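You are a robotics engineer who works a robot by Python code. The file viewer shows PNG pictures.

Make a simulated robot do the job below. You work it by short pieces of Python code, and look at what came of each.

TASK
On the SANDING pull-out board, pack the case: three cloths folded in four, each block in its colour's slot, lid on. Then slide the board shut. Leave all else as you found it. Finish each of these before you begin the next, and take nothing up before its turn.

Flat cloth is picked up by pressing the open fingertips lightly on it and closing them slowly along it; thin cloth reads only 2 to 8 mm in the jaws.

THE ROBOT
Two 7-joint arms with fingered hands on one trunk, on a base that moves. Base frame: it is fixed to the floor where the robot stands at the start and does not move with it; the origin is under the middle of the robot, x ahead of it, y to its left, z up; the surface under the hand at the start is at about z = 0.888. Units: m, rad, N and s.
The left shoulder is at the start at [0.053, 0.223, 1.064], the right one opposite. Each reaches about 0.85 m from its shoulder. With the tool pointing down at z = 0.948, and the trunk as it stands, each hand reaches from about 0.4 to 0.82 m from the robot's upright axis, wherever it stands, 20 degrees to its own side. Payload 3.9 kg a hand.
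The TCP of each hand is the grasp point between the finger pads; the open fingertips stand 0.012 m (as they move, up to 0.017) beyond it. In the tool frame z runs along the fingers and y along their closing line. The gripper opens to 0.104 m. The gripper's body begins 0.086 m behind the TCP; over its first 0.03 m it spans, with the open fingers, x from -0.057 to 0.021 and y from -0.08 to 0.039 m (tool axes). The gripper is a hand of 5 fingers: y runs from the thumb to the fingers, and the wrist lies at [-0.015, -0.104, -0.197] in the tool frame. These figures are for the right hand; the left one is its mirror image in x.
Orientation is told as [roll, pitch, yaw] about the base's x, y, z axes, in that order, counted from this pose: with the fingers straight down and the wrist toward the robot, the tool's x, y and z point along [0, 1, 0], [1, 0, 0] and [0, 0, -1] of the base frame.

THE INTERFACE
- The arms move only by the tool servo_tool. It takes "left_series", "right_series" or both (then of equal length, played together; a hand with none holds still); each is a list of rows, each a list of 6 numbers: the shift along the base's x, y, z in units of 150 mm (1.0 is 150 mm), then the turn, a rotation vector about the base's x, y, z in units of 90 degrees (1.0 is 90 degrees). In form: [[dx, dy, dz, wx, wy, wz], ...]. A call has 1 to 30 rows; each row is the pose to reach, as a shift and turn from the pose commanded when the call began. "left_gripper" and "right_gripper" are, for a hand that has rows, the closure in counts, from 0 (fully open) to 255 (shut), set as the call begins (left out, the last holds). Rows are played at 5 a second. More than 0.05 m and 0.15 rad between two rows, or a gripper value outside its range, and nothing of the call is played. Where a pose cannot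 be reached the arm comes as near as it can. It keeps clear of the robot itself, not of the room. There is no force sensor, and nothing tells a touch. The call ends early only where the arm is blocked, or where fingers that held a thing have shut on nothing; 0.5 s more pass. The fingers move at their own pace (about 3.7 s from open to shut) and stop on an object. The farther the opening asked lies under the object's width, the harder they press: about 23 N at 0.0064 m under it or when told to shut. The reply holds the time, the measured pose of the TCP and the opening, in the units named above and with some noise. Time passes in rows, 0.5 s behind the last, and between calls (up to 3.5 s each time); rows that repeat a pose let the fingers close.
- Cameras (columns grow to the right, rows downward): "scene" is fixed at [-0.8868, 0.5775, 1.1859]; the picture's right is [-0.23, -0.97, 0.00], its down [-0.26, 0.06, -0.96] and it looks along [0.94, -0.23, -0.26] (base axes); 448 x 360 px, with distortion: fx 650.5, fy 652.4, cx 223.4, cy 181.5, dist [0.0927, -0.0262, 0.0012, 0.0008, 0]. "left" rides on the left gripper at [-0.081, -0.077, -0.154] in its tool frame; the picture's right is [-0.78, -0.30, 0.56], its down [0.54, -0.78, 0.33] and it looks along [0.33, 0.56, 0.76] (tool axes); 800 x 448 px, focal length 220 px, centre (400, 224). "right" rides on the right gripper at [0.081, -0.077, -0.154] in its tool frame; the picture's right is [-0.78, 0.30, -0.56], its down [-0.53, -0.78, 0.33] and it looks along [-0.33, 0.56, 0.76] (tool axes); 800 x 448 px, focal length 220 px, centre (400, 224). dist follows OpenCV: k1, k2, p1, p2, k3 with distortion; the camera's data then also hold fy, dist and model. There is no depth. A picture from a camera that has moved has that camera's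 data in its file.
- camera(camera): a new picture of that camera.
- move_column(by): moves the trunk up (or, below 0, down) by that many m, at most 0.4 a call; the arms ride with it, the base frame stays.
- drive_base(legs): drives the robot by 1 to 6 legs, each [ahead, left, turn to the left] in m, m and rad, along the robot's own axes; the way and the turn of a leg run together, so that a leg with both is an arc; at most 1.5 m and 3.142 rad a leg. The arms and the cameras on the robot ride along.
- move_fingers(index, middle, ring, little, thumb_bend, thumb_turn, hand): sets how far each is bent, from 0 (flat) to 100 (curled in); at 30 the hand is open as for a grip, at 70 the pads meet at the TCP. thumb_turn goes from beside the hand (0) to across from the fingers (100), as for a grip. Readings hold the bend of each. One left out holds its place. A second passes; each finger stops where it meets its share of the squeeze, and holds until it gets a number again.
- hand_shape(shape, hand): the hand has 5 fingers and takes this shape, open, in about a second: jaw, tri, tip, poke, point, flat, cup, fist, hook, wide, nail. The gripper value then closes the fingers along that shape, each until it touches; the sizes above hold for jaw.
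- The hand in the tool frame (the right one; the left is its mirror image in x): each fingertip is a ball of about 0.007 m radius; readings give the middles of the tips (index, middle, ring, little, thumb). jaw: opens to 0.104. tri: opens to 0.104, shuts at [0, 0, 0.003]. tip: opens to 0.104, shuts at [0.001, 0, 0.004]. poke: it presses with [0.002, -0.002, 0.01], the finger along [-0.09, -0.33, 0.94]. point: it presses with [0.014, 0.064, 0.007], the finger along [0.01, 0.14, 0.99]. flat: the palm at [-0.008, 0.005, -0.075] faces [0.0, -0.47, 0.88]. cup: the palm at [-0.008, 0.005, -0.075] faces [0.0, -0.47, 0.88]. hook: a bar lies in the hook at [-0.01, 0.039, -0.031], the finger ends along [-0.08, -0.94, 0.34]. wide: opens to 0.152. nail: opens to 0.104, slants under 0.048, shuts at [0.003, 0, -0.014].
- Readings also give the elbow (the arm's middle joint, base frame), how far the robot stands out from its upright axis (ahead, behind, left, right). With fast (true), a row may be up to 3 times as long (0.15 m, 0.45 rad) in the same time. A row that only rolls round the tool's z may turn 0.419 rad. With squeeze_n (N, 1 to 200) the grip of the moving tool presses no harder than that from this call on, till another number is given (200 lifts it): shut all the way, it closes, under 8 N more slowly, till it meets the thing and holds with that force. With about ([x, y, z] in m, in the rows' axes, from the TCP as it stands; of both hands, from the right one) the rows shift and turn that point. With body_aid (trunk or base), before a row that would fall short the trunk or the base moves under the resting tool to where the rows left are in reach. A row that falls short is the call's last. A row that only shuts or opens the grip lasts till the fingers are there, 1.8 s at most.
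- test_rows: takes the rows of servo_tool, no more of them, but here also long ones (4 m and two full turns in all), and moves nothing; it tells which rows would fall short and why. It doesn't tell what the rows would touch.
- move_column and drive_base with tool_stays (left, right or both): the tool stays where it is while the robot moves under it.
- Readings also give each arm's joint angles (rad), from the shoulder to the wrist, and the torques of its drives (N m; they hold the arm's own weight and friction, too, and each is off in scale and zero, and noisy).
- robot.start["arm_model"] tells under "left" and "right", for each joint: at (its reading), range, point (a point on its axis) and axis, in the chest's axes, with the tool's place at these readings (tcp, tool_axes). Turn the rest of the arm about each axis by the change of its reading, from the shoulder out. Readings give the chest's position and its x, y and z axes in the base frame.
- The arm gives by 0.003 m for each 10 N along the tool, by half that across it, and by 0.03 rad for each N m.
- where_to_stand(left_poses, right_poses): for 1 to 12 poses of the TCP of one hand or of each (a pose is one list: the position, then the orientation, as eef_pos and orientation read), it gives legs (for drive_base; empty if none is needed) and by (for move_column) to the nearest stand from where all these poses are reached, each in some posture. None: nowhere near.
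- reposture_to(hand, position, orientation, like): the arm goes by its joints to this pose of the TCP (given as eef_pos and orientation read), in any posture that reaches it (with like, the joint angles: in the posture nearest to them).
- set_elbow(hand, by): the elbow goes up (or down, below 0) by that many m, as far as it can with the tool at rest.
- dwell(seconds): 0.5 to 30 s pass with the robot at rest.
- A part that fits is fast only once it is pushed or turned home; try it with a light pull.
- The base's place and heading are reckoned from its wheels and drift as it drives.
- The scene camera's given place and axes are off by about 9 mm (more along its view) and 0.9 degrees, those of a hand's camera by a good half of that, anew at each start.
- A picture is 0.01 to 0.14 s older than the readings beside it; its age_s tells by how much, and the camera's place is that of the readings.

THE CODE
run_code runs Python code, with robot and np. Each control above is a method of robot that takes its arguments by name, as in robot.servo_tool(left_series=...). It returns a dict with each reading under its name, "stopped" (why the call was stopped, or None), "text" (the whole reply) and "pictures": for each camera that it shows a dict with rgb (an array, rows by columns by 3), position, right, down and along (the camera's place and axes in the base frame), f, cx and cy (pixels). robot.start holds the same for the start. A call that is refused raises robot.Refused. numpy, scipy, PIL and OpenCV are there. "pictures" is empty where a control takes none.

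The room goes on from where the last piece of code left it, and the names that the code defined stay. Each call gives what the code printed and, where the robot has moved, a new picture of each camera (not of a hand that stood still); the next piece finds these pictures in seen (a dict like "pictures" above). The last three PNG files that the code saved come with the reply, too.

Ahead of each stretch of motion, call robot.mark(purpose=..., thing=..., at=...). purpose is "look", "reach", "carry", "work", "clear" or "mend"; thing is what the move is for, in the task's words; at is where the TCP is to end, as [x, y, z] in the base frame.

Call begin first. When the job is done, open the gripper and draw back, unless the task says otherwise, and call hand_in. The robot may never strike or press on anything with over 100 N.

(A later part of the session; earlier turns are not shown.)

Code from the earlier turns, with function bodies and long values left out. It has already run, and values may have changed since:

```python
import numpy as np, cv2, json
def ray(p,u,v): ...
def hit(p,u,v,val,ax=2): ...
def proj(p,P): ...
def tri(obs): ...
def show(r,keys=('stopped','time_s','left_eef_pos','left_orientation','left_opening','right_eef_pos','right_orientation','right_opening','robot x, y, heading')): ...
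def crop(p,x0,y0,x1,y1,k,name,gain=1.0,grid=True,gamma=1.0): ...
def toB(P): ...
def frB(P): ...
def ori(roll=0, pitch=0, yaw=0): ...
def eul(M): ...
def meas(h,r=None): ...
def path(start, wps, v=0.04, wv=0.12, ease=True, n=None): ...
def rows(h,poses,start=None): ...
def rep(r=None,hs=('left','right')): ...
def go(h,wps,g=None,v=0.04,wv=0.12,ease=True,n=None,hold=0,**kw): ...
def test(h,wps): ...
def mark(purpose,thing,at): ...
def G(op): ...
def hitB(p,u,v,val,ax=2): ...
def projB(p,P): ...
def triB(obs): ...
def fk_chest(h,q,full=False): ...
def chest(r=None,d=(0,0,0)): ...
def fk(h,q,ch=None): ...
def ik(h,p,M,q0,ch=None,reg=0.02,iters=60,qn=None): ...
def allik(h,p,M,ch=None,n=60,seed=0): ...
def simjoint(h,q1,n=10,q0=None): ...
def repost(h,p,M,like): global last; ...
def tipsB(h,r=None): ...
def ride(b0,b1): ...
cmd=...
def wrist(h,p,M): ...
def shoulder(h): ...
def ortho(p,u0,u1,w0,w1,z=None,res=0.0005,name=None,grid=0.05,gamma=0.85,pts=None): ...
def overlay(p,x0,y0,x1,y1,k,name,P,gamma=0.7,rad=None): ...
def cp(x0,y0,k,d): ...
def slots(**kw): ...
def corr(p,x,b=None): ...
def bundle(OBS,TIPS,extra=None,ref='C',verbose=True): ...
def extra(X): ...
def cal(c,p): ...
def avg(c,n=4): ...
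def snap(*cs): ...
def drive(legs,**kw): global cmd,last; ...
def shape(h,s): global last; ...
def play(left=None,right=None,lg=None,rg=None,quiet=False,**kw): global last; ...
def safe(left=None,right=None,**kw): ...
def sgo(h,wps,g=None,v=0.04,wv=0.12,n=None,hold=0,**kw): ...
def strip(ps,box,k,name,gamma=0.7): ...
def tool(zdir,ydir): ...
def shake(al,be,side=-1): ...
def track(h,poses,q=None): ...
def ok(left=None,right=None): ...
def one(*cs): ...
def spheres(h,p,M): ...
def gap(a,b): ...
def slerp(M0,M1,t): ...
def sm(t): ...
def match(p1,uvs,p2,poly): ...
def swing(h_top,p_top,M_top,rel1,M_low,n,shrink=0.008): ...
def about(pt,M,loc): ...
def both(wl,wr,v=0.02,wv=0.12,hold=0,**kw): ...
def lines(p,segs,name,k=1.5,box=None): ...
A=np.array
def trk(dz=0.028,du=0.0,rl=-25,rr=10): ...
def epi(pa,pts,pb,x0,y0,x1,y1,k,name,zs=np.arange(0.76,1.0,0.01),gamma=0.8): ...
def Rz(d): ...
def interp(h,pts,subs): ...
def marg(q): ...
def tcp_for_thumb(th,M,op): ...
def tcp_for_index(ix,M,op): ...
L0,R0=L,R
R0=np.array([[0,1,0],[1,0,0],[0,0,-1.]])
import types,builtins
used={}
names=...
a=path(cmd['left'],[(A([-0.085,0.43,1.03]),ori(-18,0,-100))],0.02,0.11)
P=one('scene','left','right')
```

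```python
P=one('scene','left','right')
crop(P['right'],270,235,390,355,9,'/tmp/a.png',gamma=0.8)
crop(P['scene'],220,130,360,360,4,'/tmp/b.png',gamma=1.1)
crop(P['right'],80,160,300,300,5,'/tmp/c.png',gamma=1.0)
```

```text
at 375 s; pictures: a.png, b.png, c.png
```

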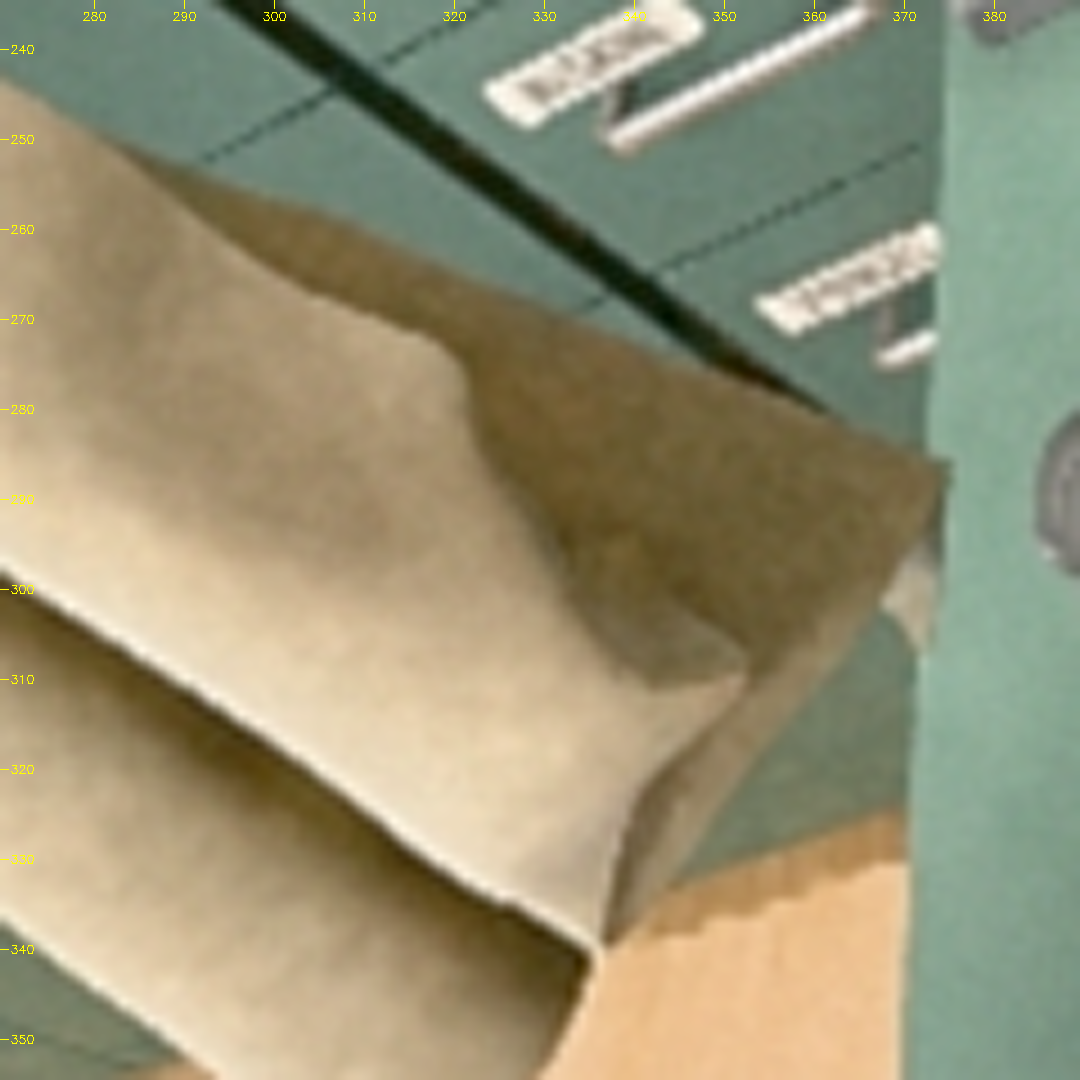

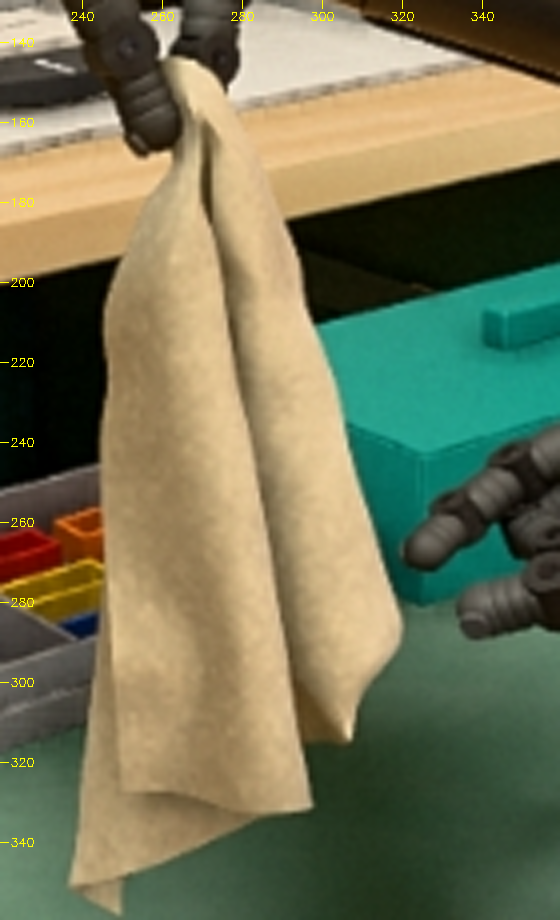

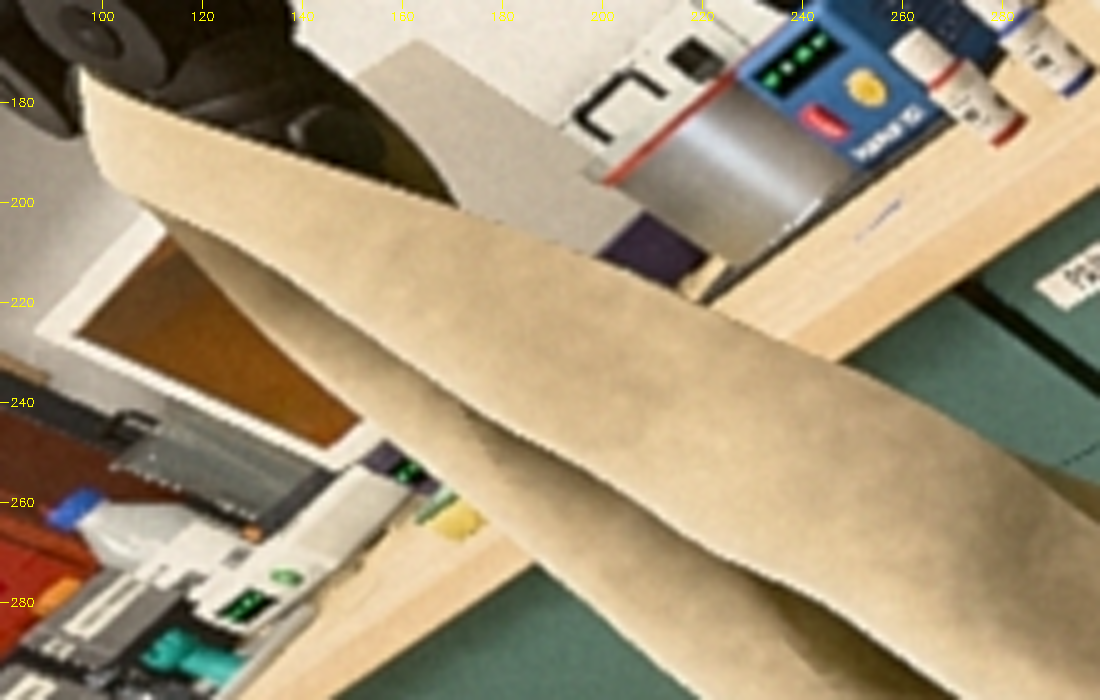

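```python
PR,PS,PL=P['right'],P['scene'],P['left']
print('ridge',triB([(PR,336,340),(PS,306,315)]))
pts=[(336,340),(341,322),(353,309),(335,302),(320,274),(290,256),(375,286),(240,228)]
epi(PR,pts,PS,270,220,350,340,9,'/tmp/a.png',zs=np.arange(0.80,0.96,0.01),gamma=1.1)
epi(PR,pts,PL,400,240,480,300,12,'/tmp/b.png',zs=np.arange(0.80,0.96,0.01),gamma=1.2)
print(toB(PR['position']),toB(PL['position']),toB(PS['position']))
```

```text
ridge (array([-0.1338,  0.4062,  0.8582]), array([0.8, 0.6]))
[-0.2151  0.2518  1.0055] [-0.106   0.5046  1.1998] [-0.6258  0.8436  1.1907]
at 375 s; pictures: a.png, b.png
```

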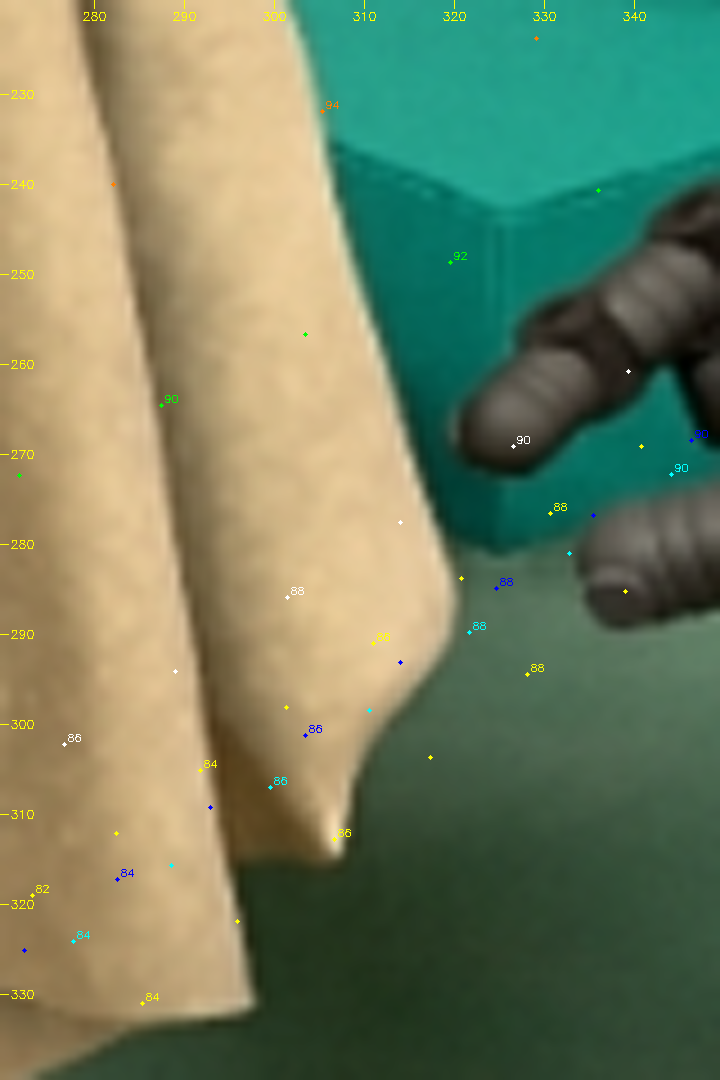

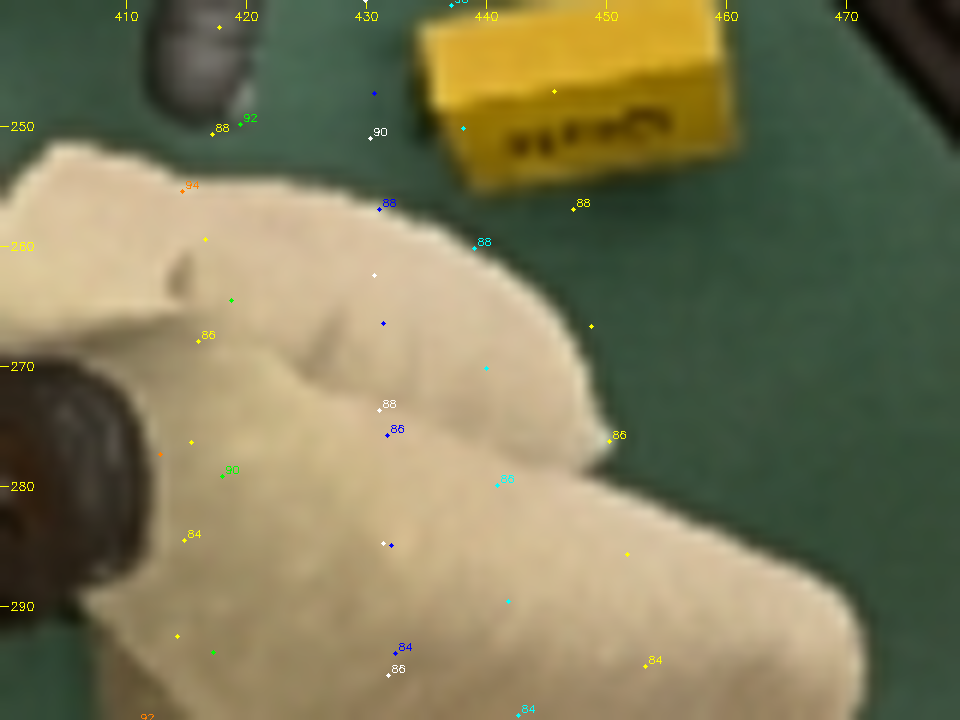

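```python
for px,zs in [((341,322),(0.87,0.88)),((353,309),(0.85,0.86,0.87)),((335,302),(0.875,0.885)),((320,274),(0.885,0.895,0.905)),((290,256),(0.91,0.92,0.93)),((375,286),(0.79,0.80))]:
    print(px,[np.round(hitB(PR,*px,z),3).tolist()+[round(np.linalg.norm(hitB(PR,*px,z)-A([-0.086,0.43,1.026])),3)] for z in zs])
print('D',triB([(PR,375,286),(PS,237,350)]),triB([(PR,372,306),(PS,249,358)]))
for y,ro,pi in [(-130,-18,0),(-145,-18,0),(-160,-18,0),(-145,10,0),(-160,10,10),(-175,10,20)]:
    a=path(cmd['left'],[(A([-0.085,0.43,1.03]),ori(ro,pi,y))],0.02,0.11)
    qs=track('left',a)
    print(y,ro,pi,len(a),ok(left=a)[:200])
for al in (110,125,140,155):
    b=path(cmd['right'],[(A([-0.04,0.345,0.875]),shake(al,20))],0.02,0.11)
    print(al,len(b),ok(right=b)[:200])
```

```text
(341, 322) [[-0.126, 0.392, 0.87, np.float64(0.165)], [-0.132, 0.381, 0.88, np.float64(0.161)]]
(353, 309) [[-0.103, 0.398, 0.85, np.float64(0.18)], [-0.111, 0.389, 0.86, np.float64(0.173)], [-0.118, 0.379, 0.87, np.float64(0.167)]]
(335, 302) [[-0.107, 0.398, 0.875, np.float64(0.156)], [-0.115, 0.387, 0.885, np.float64(0.15)]]
(320, 274) [[-0.074, 0.417, 0.885, np.float64(0.142)], [-0.085, 0.403, 0.895, np.float64(0.134)], [-0.097, 0.389, 0.905, np.float64(0.128)]]
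(290, 256) [[-0.054, 0.441, 0.91, np.float64(0.121)], [-0.071, 0.421, 0.92, np.float64(0.107)], [-0.088, 0.401, 0.93, np.float64(0.1)]]
(375, 286) [[-0.038, 0.418, 0.79, np.float64(0.241)], [-0.046, 0.41, 0.8, np.float64(0.23)]]
D (array([-0.0291,  0.4271,  0.7762]), array([1.4, 1.7])) (array([-0.0597,  0.4301,  0.7791]), array([0.3, 0.3]))
-130 -18 0 6 OK
-145 -18 0 9 OK
-160 -18 0 11 left hand would fall short: row 10, 11 (row 10: joint 2, 6 at its end (1 is at the shoulder); short by 0.002 m and 0.052 rad; another posture of the arm reaches the last pose; with body_aid the robot 
-145 10 0 10 OK
-160 10 10 12 OK
-175 10 20 15 OK
110 8 OK
125 11 OK
140 13 OK
155 16 OK
at 375 s; pictures: scene
```

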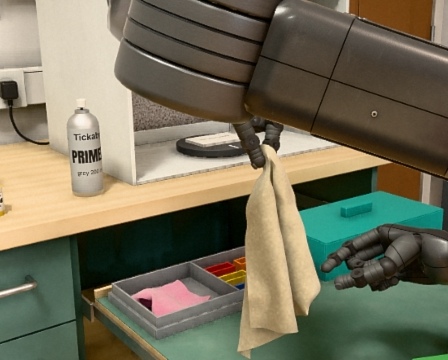

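```python
wl=[(A([-0.085,0.43,1.03]),ori(15,10,-160))]
wr=[(A([-0.105,0.34,0.875]),shake(100,20))]
a=path(cmd['left'],wl,0.02,0.10);n=len(a);b=path(cmd['right'],wr,n=n);print(n)
print(min(gap(x,y) for x,y in zip(a,b)), ok(left=a,right=b))
mark('reach','beige cloth',wr[-1][0])
r=safe(left=a,right=b)
P=one('scene','left','right');PR,PS,PL=P['right'],P['scene'],P['left']
crop(P['right'],70,120,460,400,3,'/tmp/a.png',gamma=0.8)
crop(P['left'],370,230,500,345,8,'/tmp/b.png',gamma=1.3)
crop(P['scene'],220,130,360,360,4,'/tmp/c.png',gamma=1.1)
```

```text
14
0.1575583979059843 OK
t 378.1 stopped: None
  left [-0.0851  0.4291  1.0303] [  15.3    9.9 -159.8] open 0.0 err [-0.1 -0.9  0.3] elbow [-0.292  0.633  1.175] 
     q [-0.787, 2.136, 1.237, 1.609, 2.449, -1.847, -2.183] tq [18.03, 4.47, 7.87, -2.66, 0.59, -0.08, 0.07]
  right [-0.1039  0.3408  0.8745] [70.1  0.1 10.2] open 0.0286 err [ 1.1  0.8 -0.5] elbow [-0.175 -0.17   0.915] 
     q [1.215, 0.339, -1.529, 1.997, 0.098, -0.649, 2.402] tq [10.49, -0.62, 4.11, 3.74, -0.59, 0.64, -0.22]
at 378 s; pictures: scene, right, left, a.png, b.png, c.png
```

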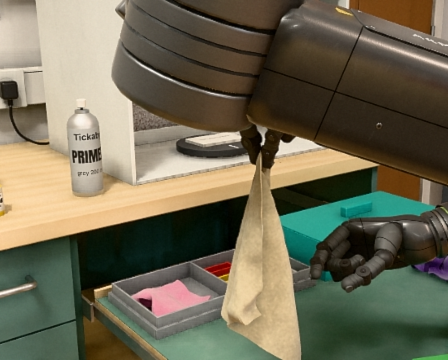

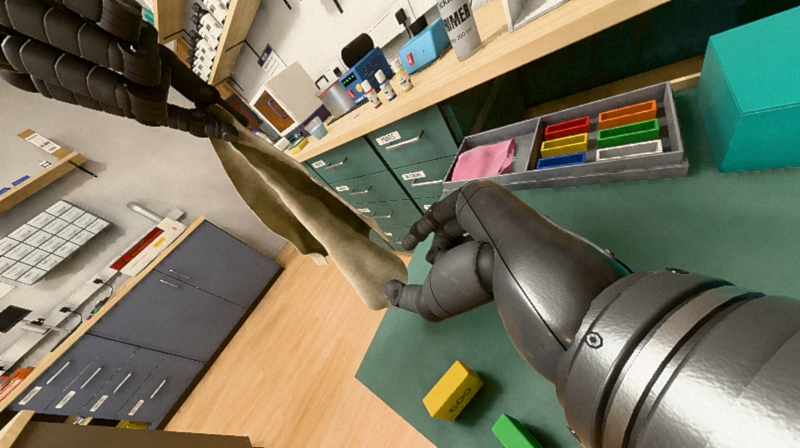

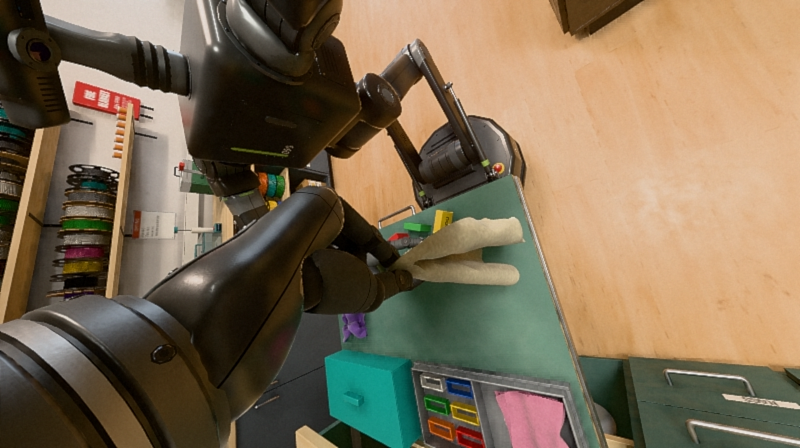

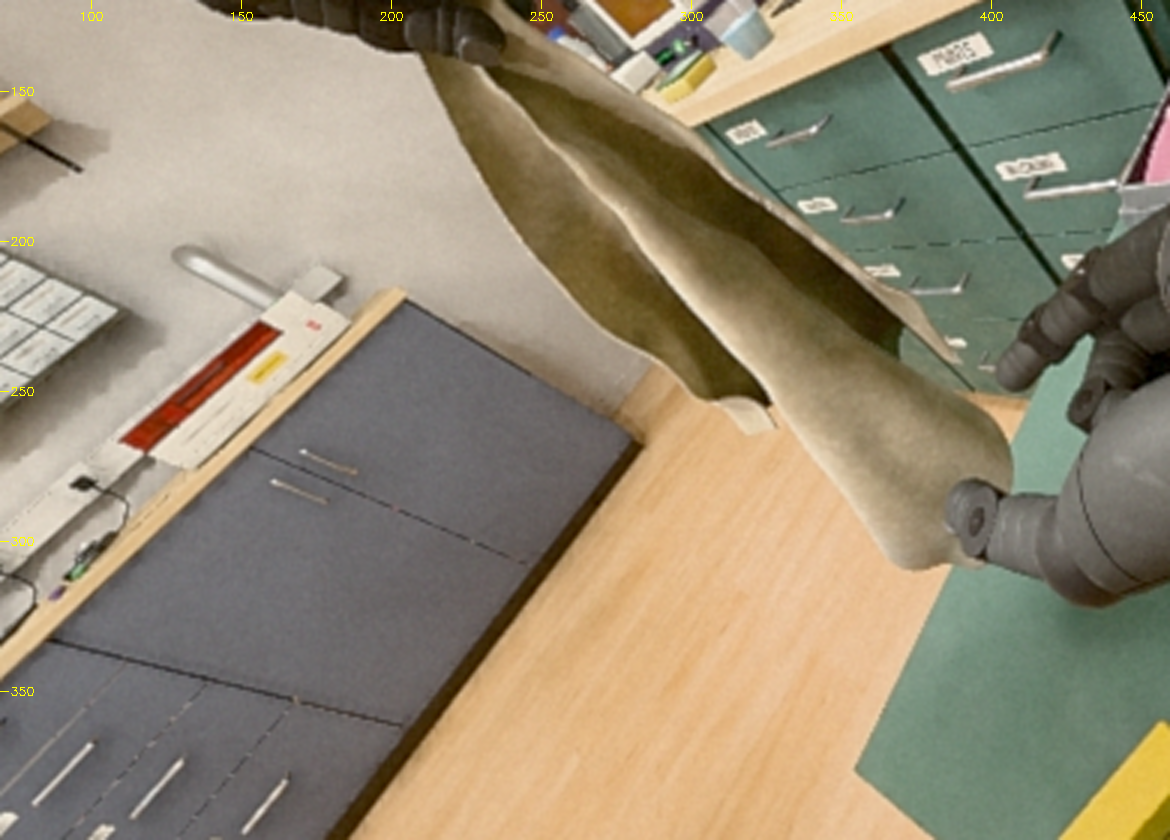

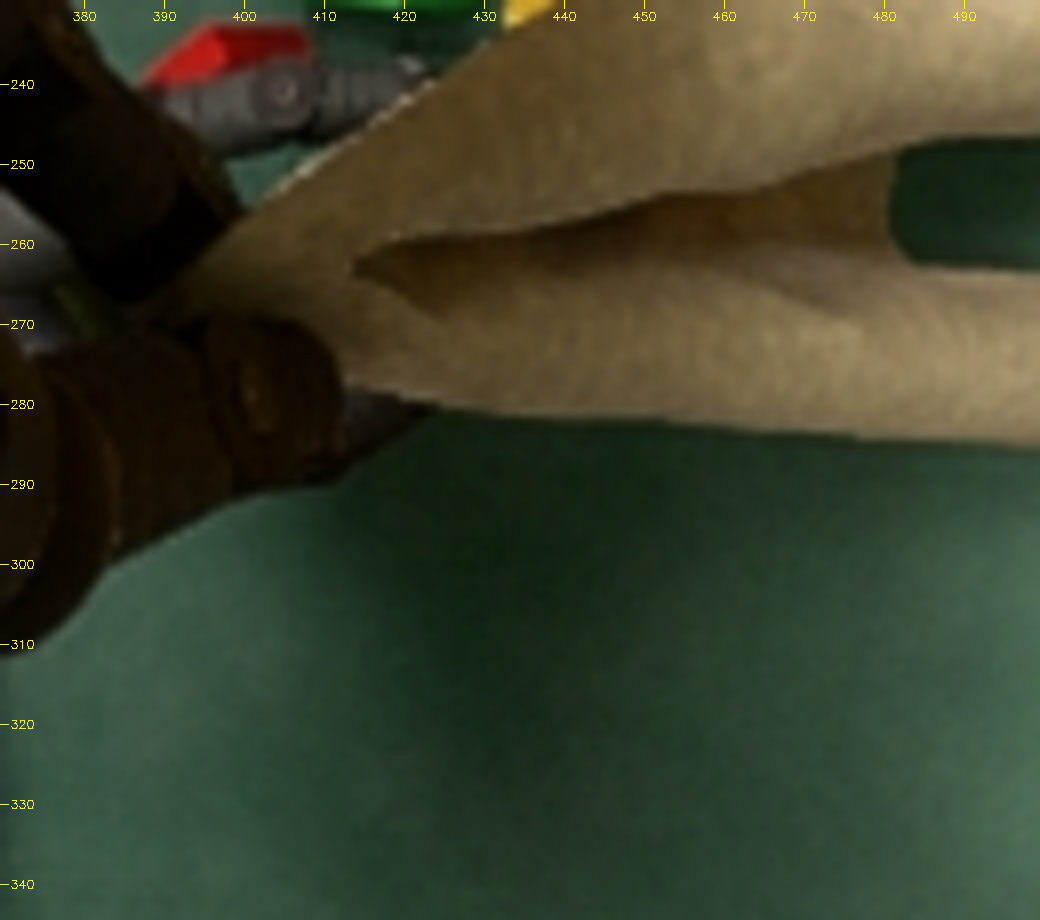

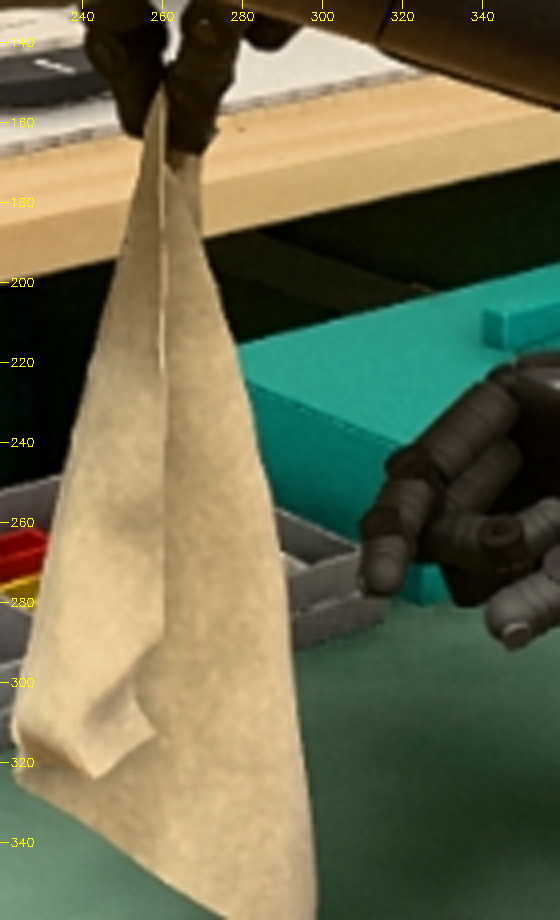

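```python
P=one('scene','left','right');PR,PS,PL=P['right'],P['scene'],P['left']
crop(PR,260,205,360,285,11,'/tmp/a.png',gamma=0.8)
crop(PS,215,255,295,340,12,'/tmp/b.png',gamma=1.2)
crop(PL,440,200,540,295,10,'/tmp/c.png',gamma=1.1)
```

```text
at 381 s; pictures: a.png, b.png, c.png
```

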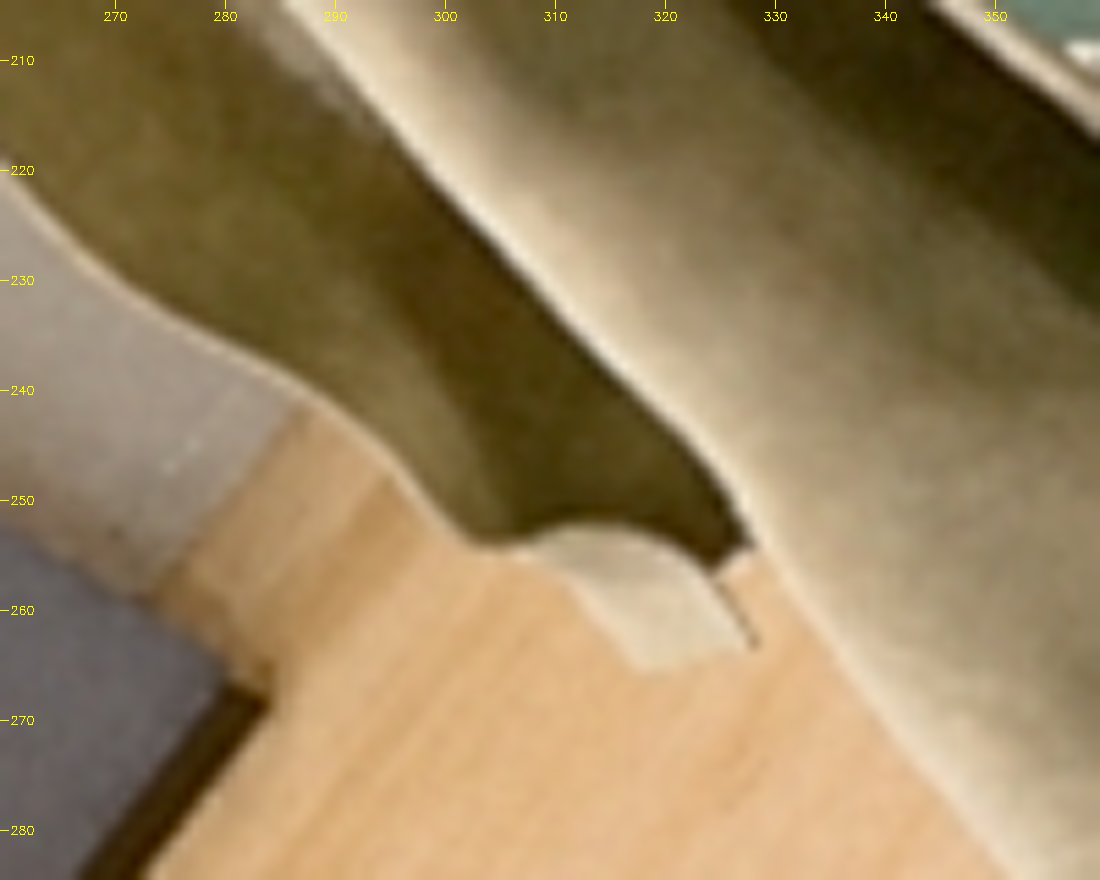

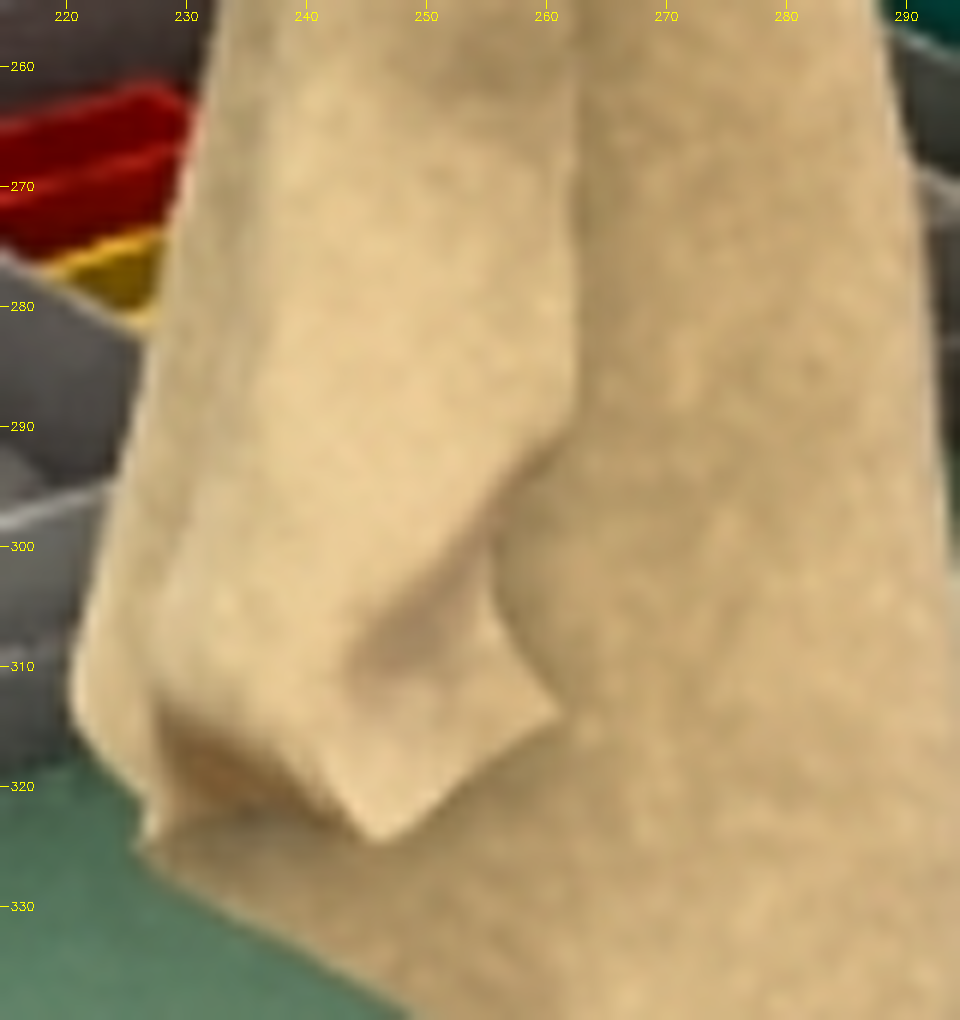

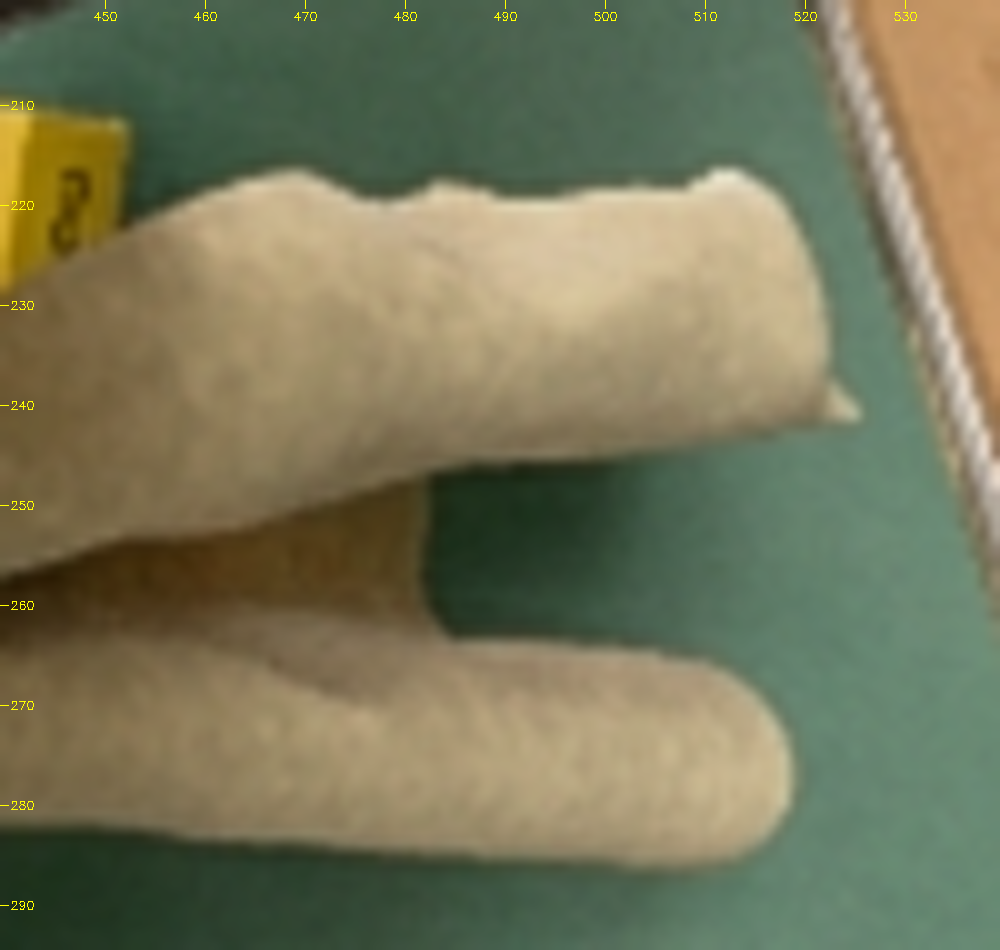

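```python
g0=A([-0.086,0.43,1.026])
for nm,o in [('kink',[(PS,262,289),(PR,303,254)]),('tip',[(PS,261,314),(PR,328,263)]),('low',[(PS,246,324),(PR,318,265)]),('dent',[(PS,255,301),(PR,314,252)]),('ridge',[(PS,226,325),(PL,525.5,241.5)]),('bulge',[(PS,221,312),(PL,519,222)])]:
    p_,e=triB(o);print(nm,np.round(p_,4),e,round(np.linalg.norm(p_-g0),3))
epi(PR,[(270,230),(288,241),(303,254),(328,263),(328,253),(345,275)],PS,215,215,310,345,8,'/tmp/a.png',zs=np.arange(0.80,0.96,0.01),gamma=1.1)
print(toB(PR['position']))
```

```text
kink [-0.1264  0.4608  0.9014] [0.8 0.7] 0.135
tip [-0.1195  0.4577  0.8698] [1.3 1.1] 0.162
low [-0.1245  0.4812  0.8675] [1.1 0.9] 0.171
dent [-0.1181  0.4654  0.888 ] [2.9 2.5] 0.146
ridge [-0.0976  0.4881  0.8559] [0.6 0.6] 0.18
bulge [-0.1167  0.4998  0.8844] [5.3 5.4] 0.161
[-0.1615  0.2102  1.0078]
at 381 s; pictures: a.png
```

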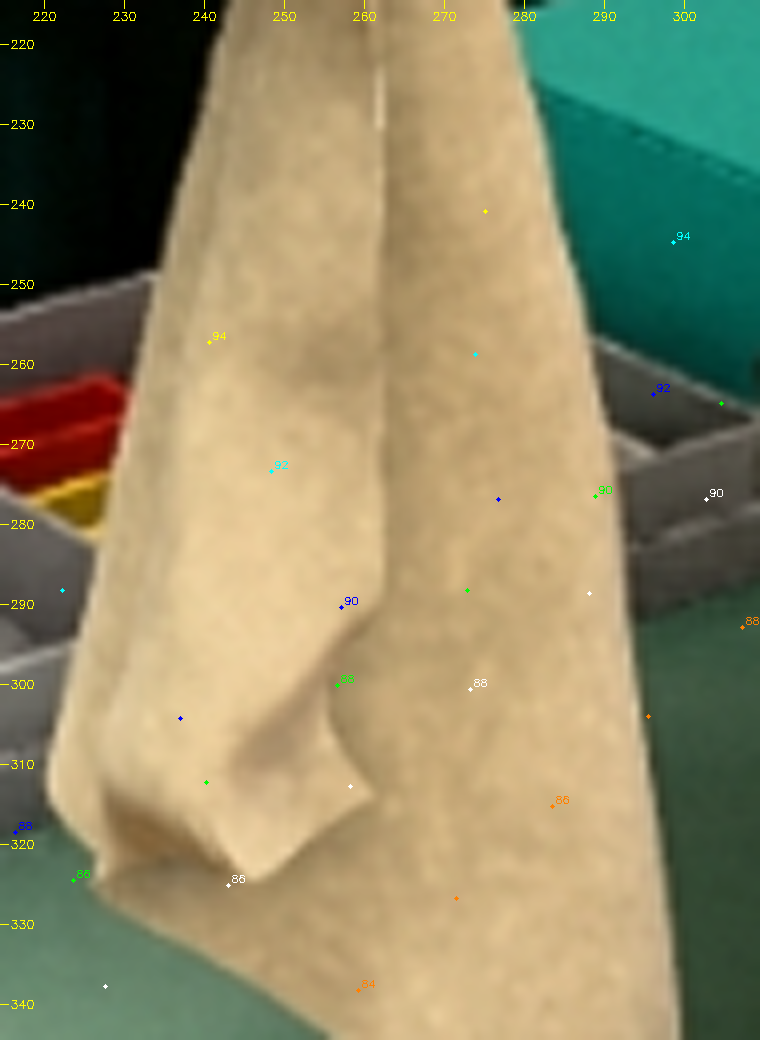

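```python
wr=[(A([-0.145,0.395,0.88]),shake(70,20)),(A([-0.131,0.448,0.881]),shake(60,20)),(A([-0.1225,0.468,0.882]),shake(60,20))]
b=path(cmd['right'],wr,0.018,0.11);print(len(b),min(gap(cmd['left'],y) for y in b),ok(right=b))
mark('reach','beige cloth',wr[-1][0])
r=safe(right=b,rg=G(0.02))
P=one('scene','left','right');PR,PS,PL=P['right'],P['scene'],P['left']
crop(PR,320,190,460,330,7,'/tmp/a.png',gamma=0.8)
crop(PS,205,245,315,350,9,'/tmp/b.png',gamma=1.1)
crop(PL,420,180,550,295,8,'/tmp/c.png',gamma=1.0)
print(np.round(tipsB('right'),4))
```

```text
11 0.0949635822990825 right hand would fall short: row 10, 11 (row 10: the arm would meet the robot's body; short by 0.007 m and 0.0 rad; no clear posture reaches the last pose from here; it does with the base 0.0 m ahead and 0.1 to the left; it does w
Traceback (most recent call last):
  File "code194", line 4, in <module>
    r=safe(right=b,rg=G(0.02))
  File "code36", line 30, in safe
    if 'short' in t['text']: raise RuntimeError(t['text'].split('fingertips')[0])
                             ^^^^^^^^^^^^^^^^^^^^^^^^^^^^^^^^^^^^^^^^^^^^^^^^^^^^
RuntimeError: right hand would fall short: row 10, 11 (row 10: the arm would meet the robot's body; short by 0.007 m and 0.0 rad; no clear posture reaches the last pose from here; it does with the base 0.0 m ahead and 0.1 to the left; it does with the tool turned by [0.017, 0.087, 0.244] rad about the base axes; with body_aid the robot looks for a place from which the rows are in reach)
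right
at 381 s; pictures: scene
```

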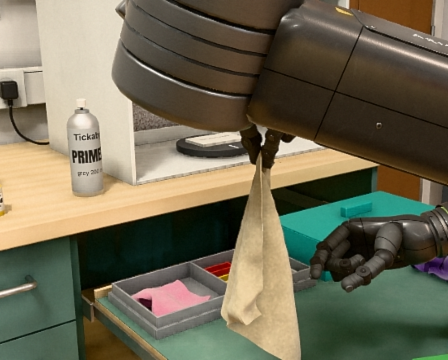

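```python
d=A([0.01,-0.035,0])
wr1=[(A([-0.142,0.39,0.88])+d,shake(74,20))]
wl1=[(cmd['left'][0]+d,cmd['left'][1])]
a=path(cmd['left'],wl1,n=8);b=path(cmd['right'],wr1,n=8)
wr2=[(A([-0.130,0.448,0.881])+d,shake(65,20)),(A([-0.1225,0.468,0.882])+d,shake(63,20))]
b2=path(b[-1],wr2,0.014,0.1);print(len(b2))
print(ok(left=a+[a[-1]]*len(b2),right=b+b2))
```

```text
7
OK
at 381 s; pictures: scene
```

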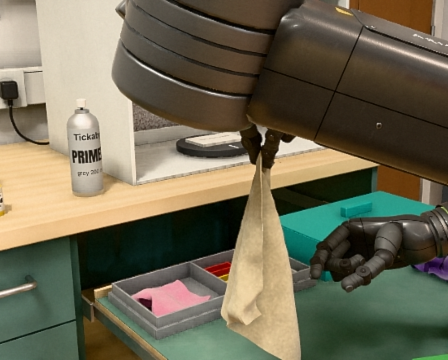

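```python
mark('reach','beige cloth',wr2[-1][0])
r=safe(left=a+[a[-1]]*len(b2),right=b+b2,rg=G(0.02))
P=one('scene','left','right');PR,PS,PL=P['right'],P['scene'],P['left']
crop(PR,320,190,460,330,7,'/tmp/a.png',gamma=0.8)
crop(PS,225,235,345,350,9,'/tmp/b.png',gamma=1.0)
crop(PL,420,180,550,295,8,'/tmp/c.png',gamma=1.0)
print(np.round(tipsB('right'),4))
```

```text
t 384.9 stopped: None
  left [-0.075   0.3945  1.0302] [  15.3    9.8 -160.2] open 0.0 err [-0.  -0.5  0.2] elbow [-0.271  0.616  1.185] 
     q [-0.805, 2.222, 1.243, 1.597, 2.477, -1.787, -2.149] tq [18.32, 4.08, 7.68, -2.25, 0.6, 0.01, 0.06]
  right [-0.1114  0.4333  0.8819] [ 69.8   0.2 -27.1] open 0.0205 err [ 1.1  0.3 -0.1] elbow [-0.226  0.025  0.852] 
     q [0.953, -0.267, -1.518, 1.735, -0.41, -1.531, 2.571] tq [7.36, -5.45, 3.31, 5.49, -1.15, 0.35, -0.21]
[[-0.0949  0.4287  0.8799]
 [-0.1367  0.3933  0.8899]
 [-0.1447  0.3818  0.8783]
 [-0.1507  0.3745  0.8682]
 [-0.1259  0.4441  0.8812]]
at 385 s; pictures: scene, right, left, a.png, b.png, c.png
```

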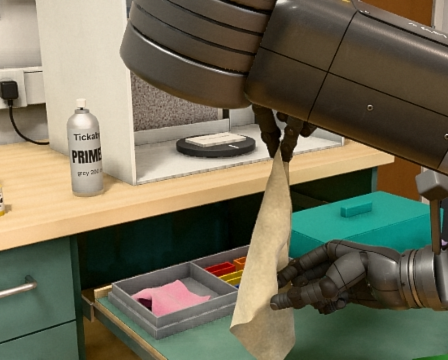

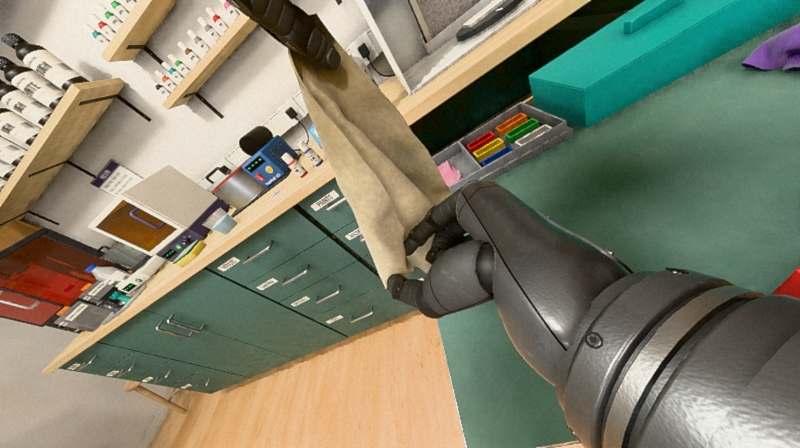

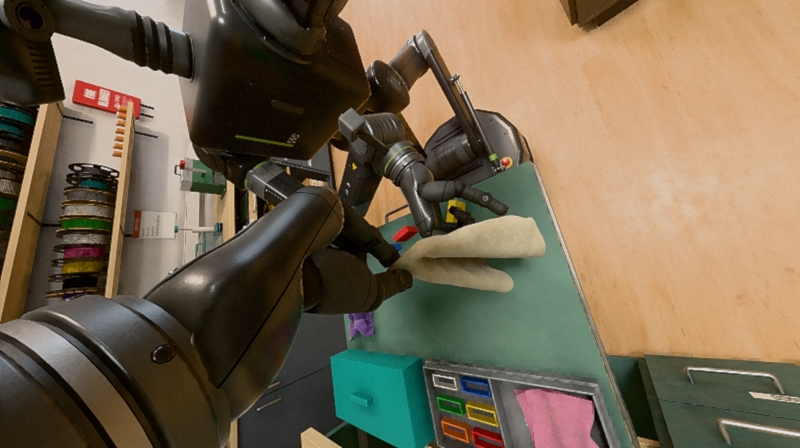

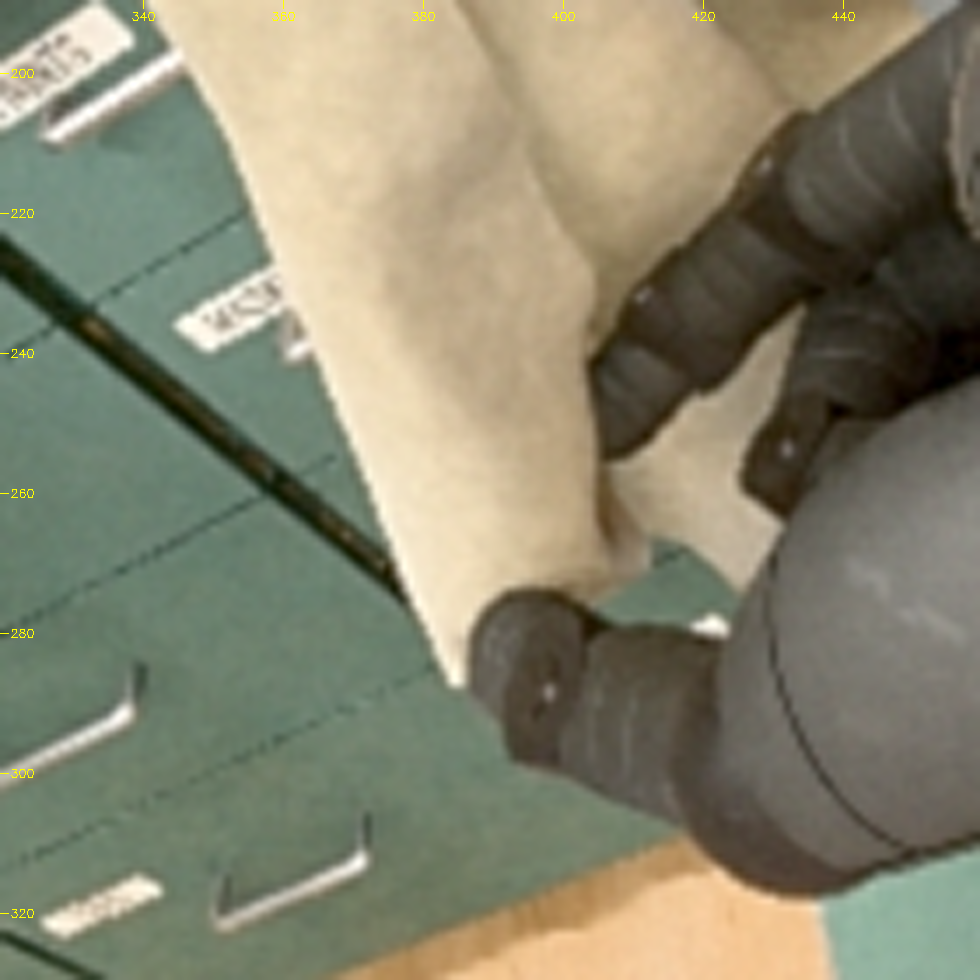

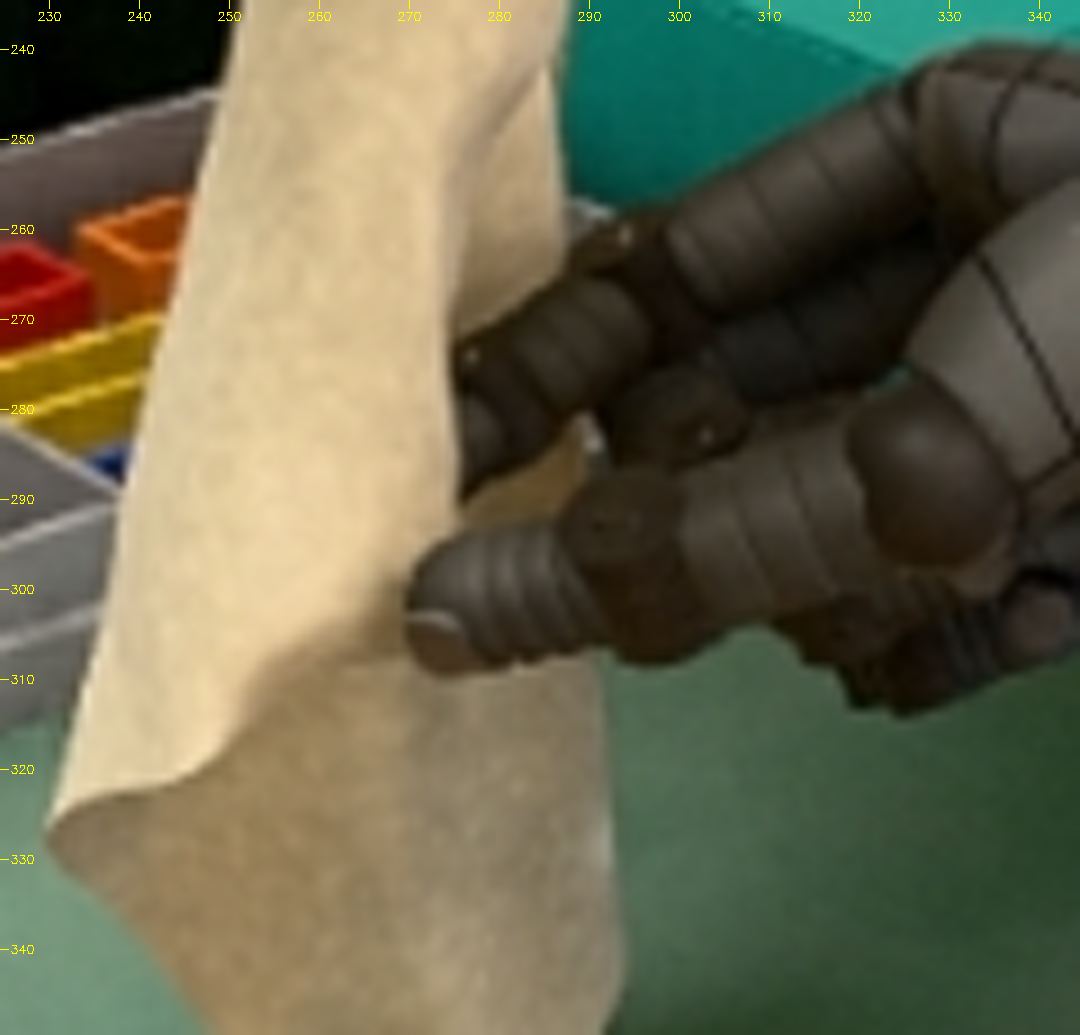

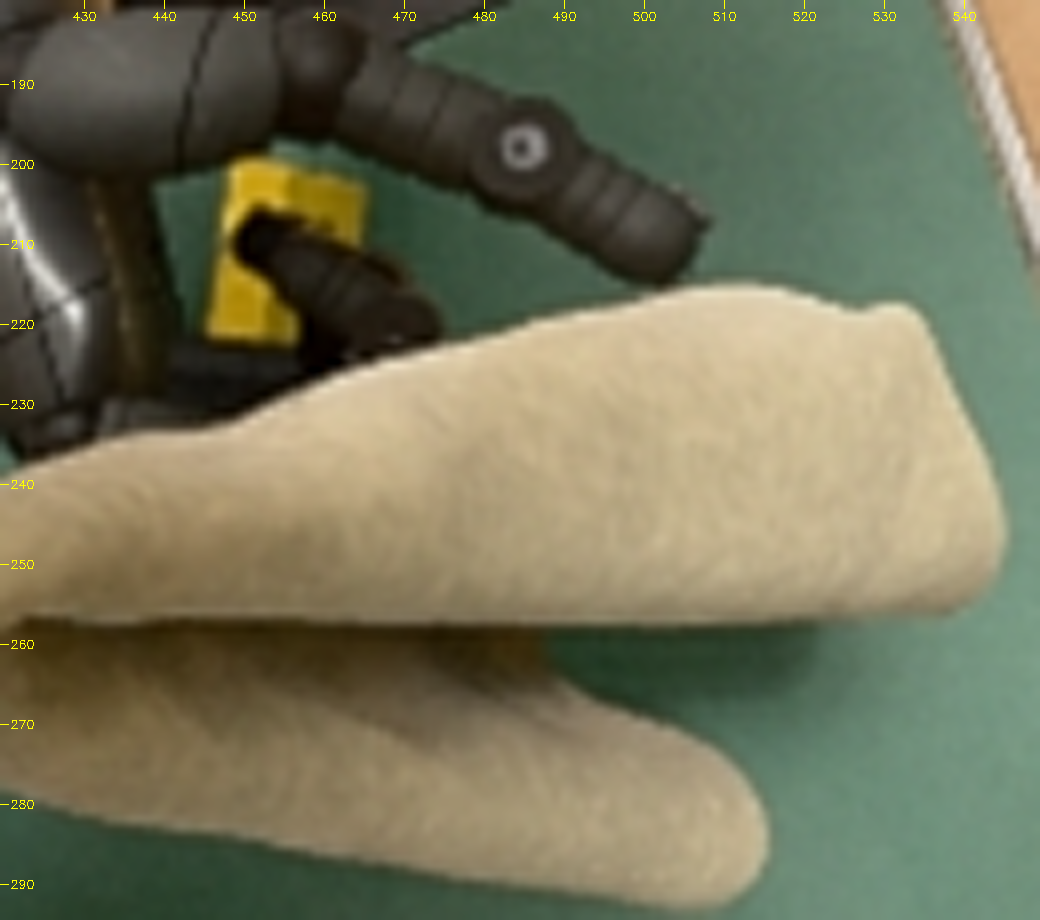

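```python
M_=cmd['right'][1]
p_=cmd['right'][0]+M_[:,1]*0.007-M_[:,2]*0.008
mark('reach','beige cloth',p_)
r=sgo('right',[(p_,M_)],g=G(0.036),n=4)
P=one('scene','left','right');PR,PS,PL=P['right'],P['scene'],P['left']
crop(PR,320,190,460,330,7,'/tmp/a.png',gamma=0.8)
crop(PS,225,235,345,350,9,'/tmp/b.png',gamma=1.0)
crop(PL,420,180,550,295,8,'/tmp/c.png',gamma=1.0)
print(np.round(tipsB('right'),4))
```

```text
t 386.2 stopped: None
  right [-0.1093  0.4238  0.8841] [ 69.8   0.2 -27.1] open 0.0362 err [ 0.4  0.6 -0.6] elbow [-0.225  0.018  0.85 ] 
     q [0.953, -0.239, -1.508, 1.77, -0.405, -1.536, 2.559] tq [7.5, -5.27, 3.42, 5.15, -1.24, 0.29, -0.25]
[[-0.0864  0.4165  0.8829]
 [-0.1346  0.3838  0.8921]
 [-0.1426  0.3723  0.8805]
 [-0.1486  0.3649  0.8704]
 [-0.1311  0.4385  0.8827]]
at 386 s; pictures: scene, right, a.png, b.png, c.png
```

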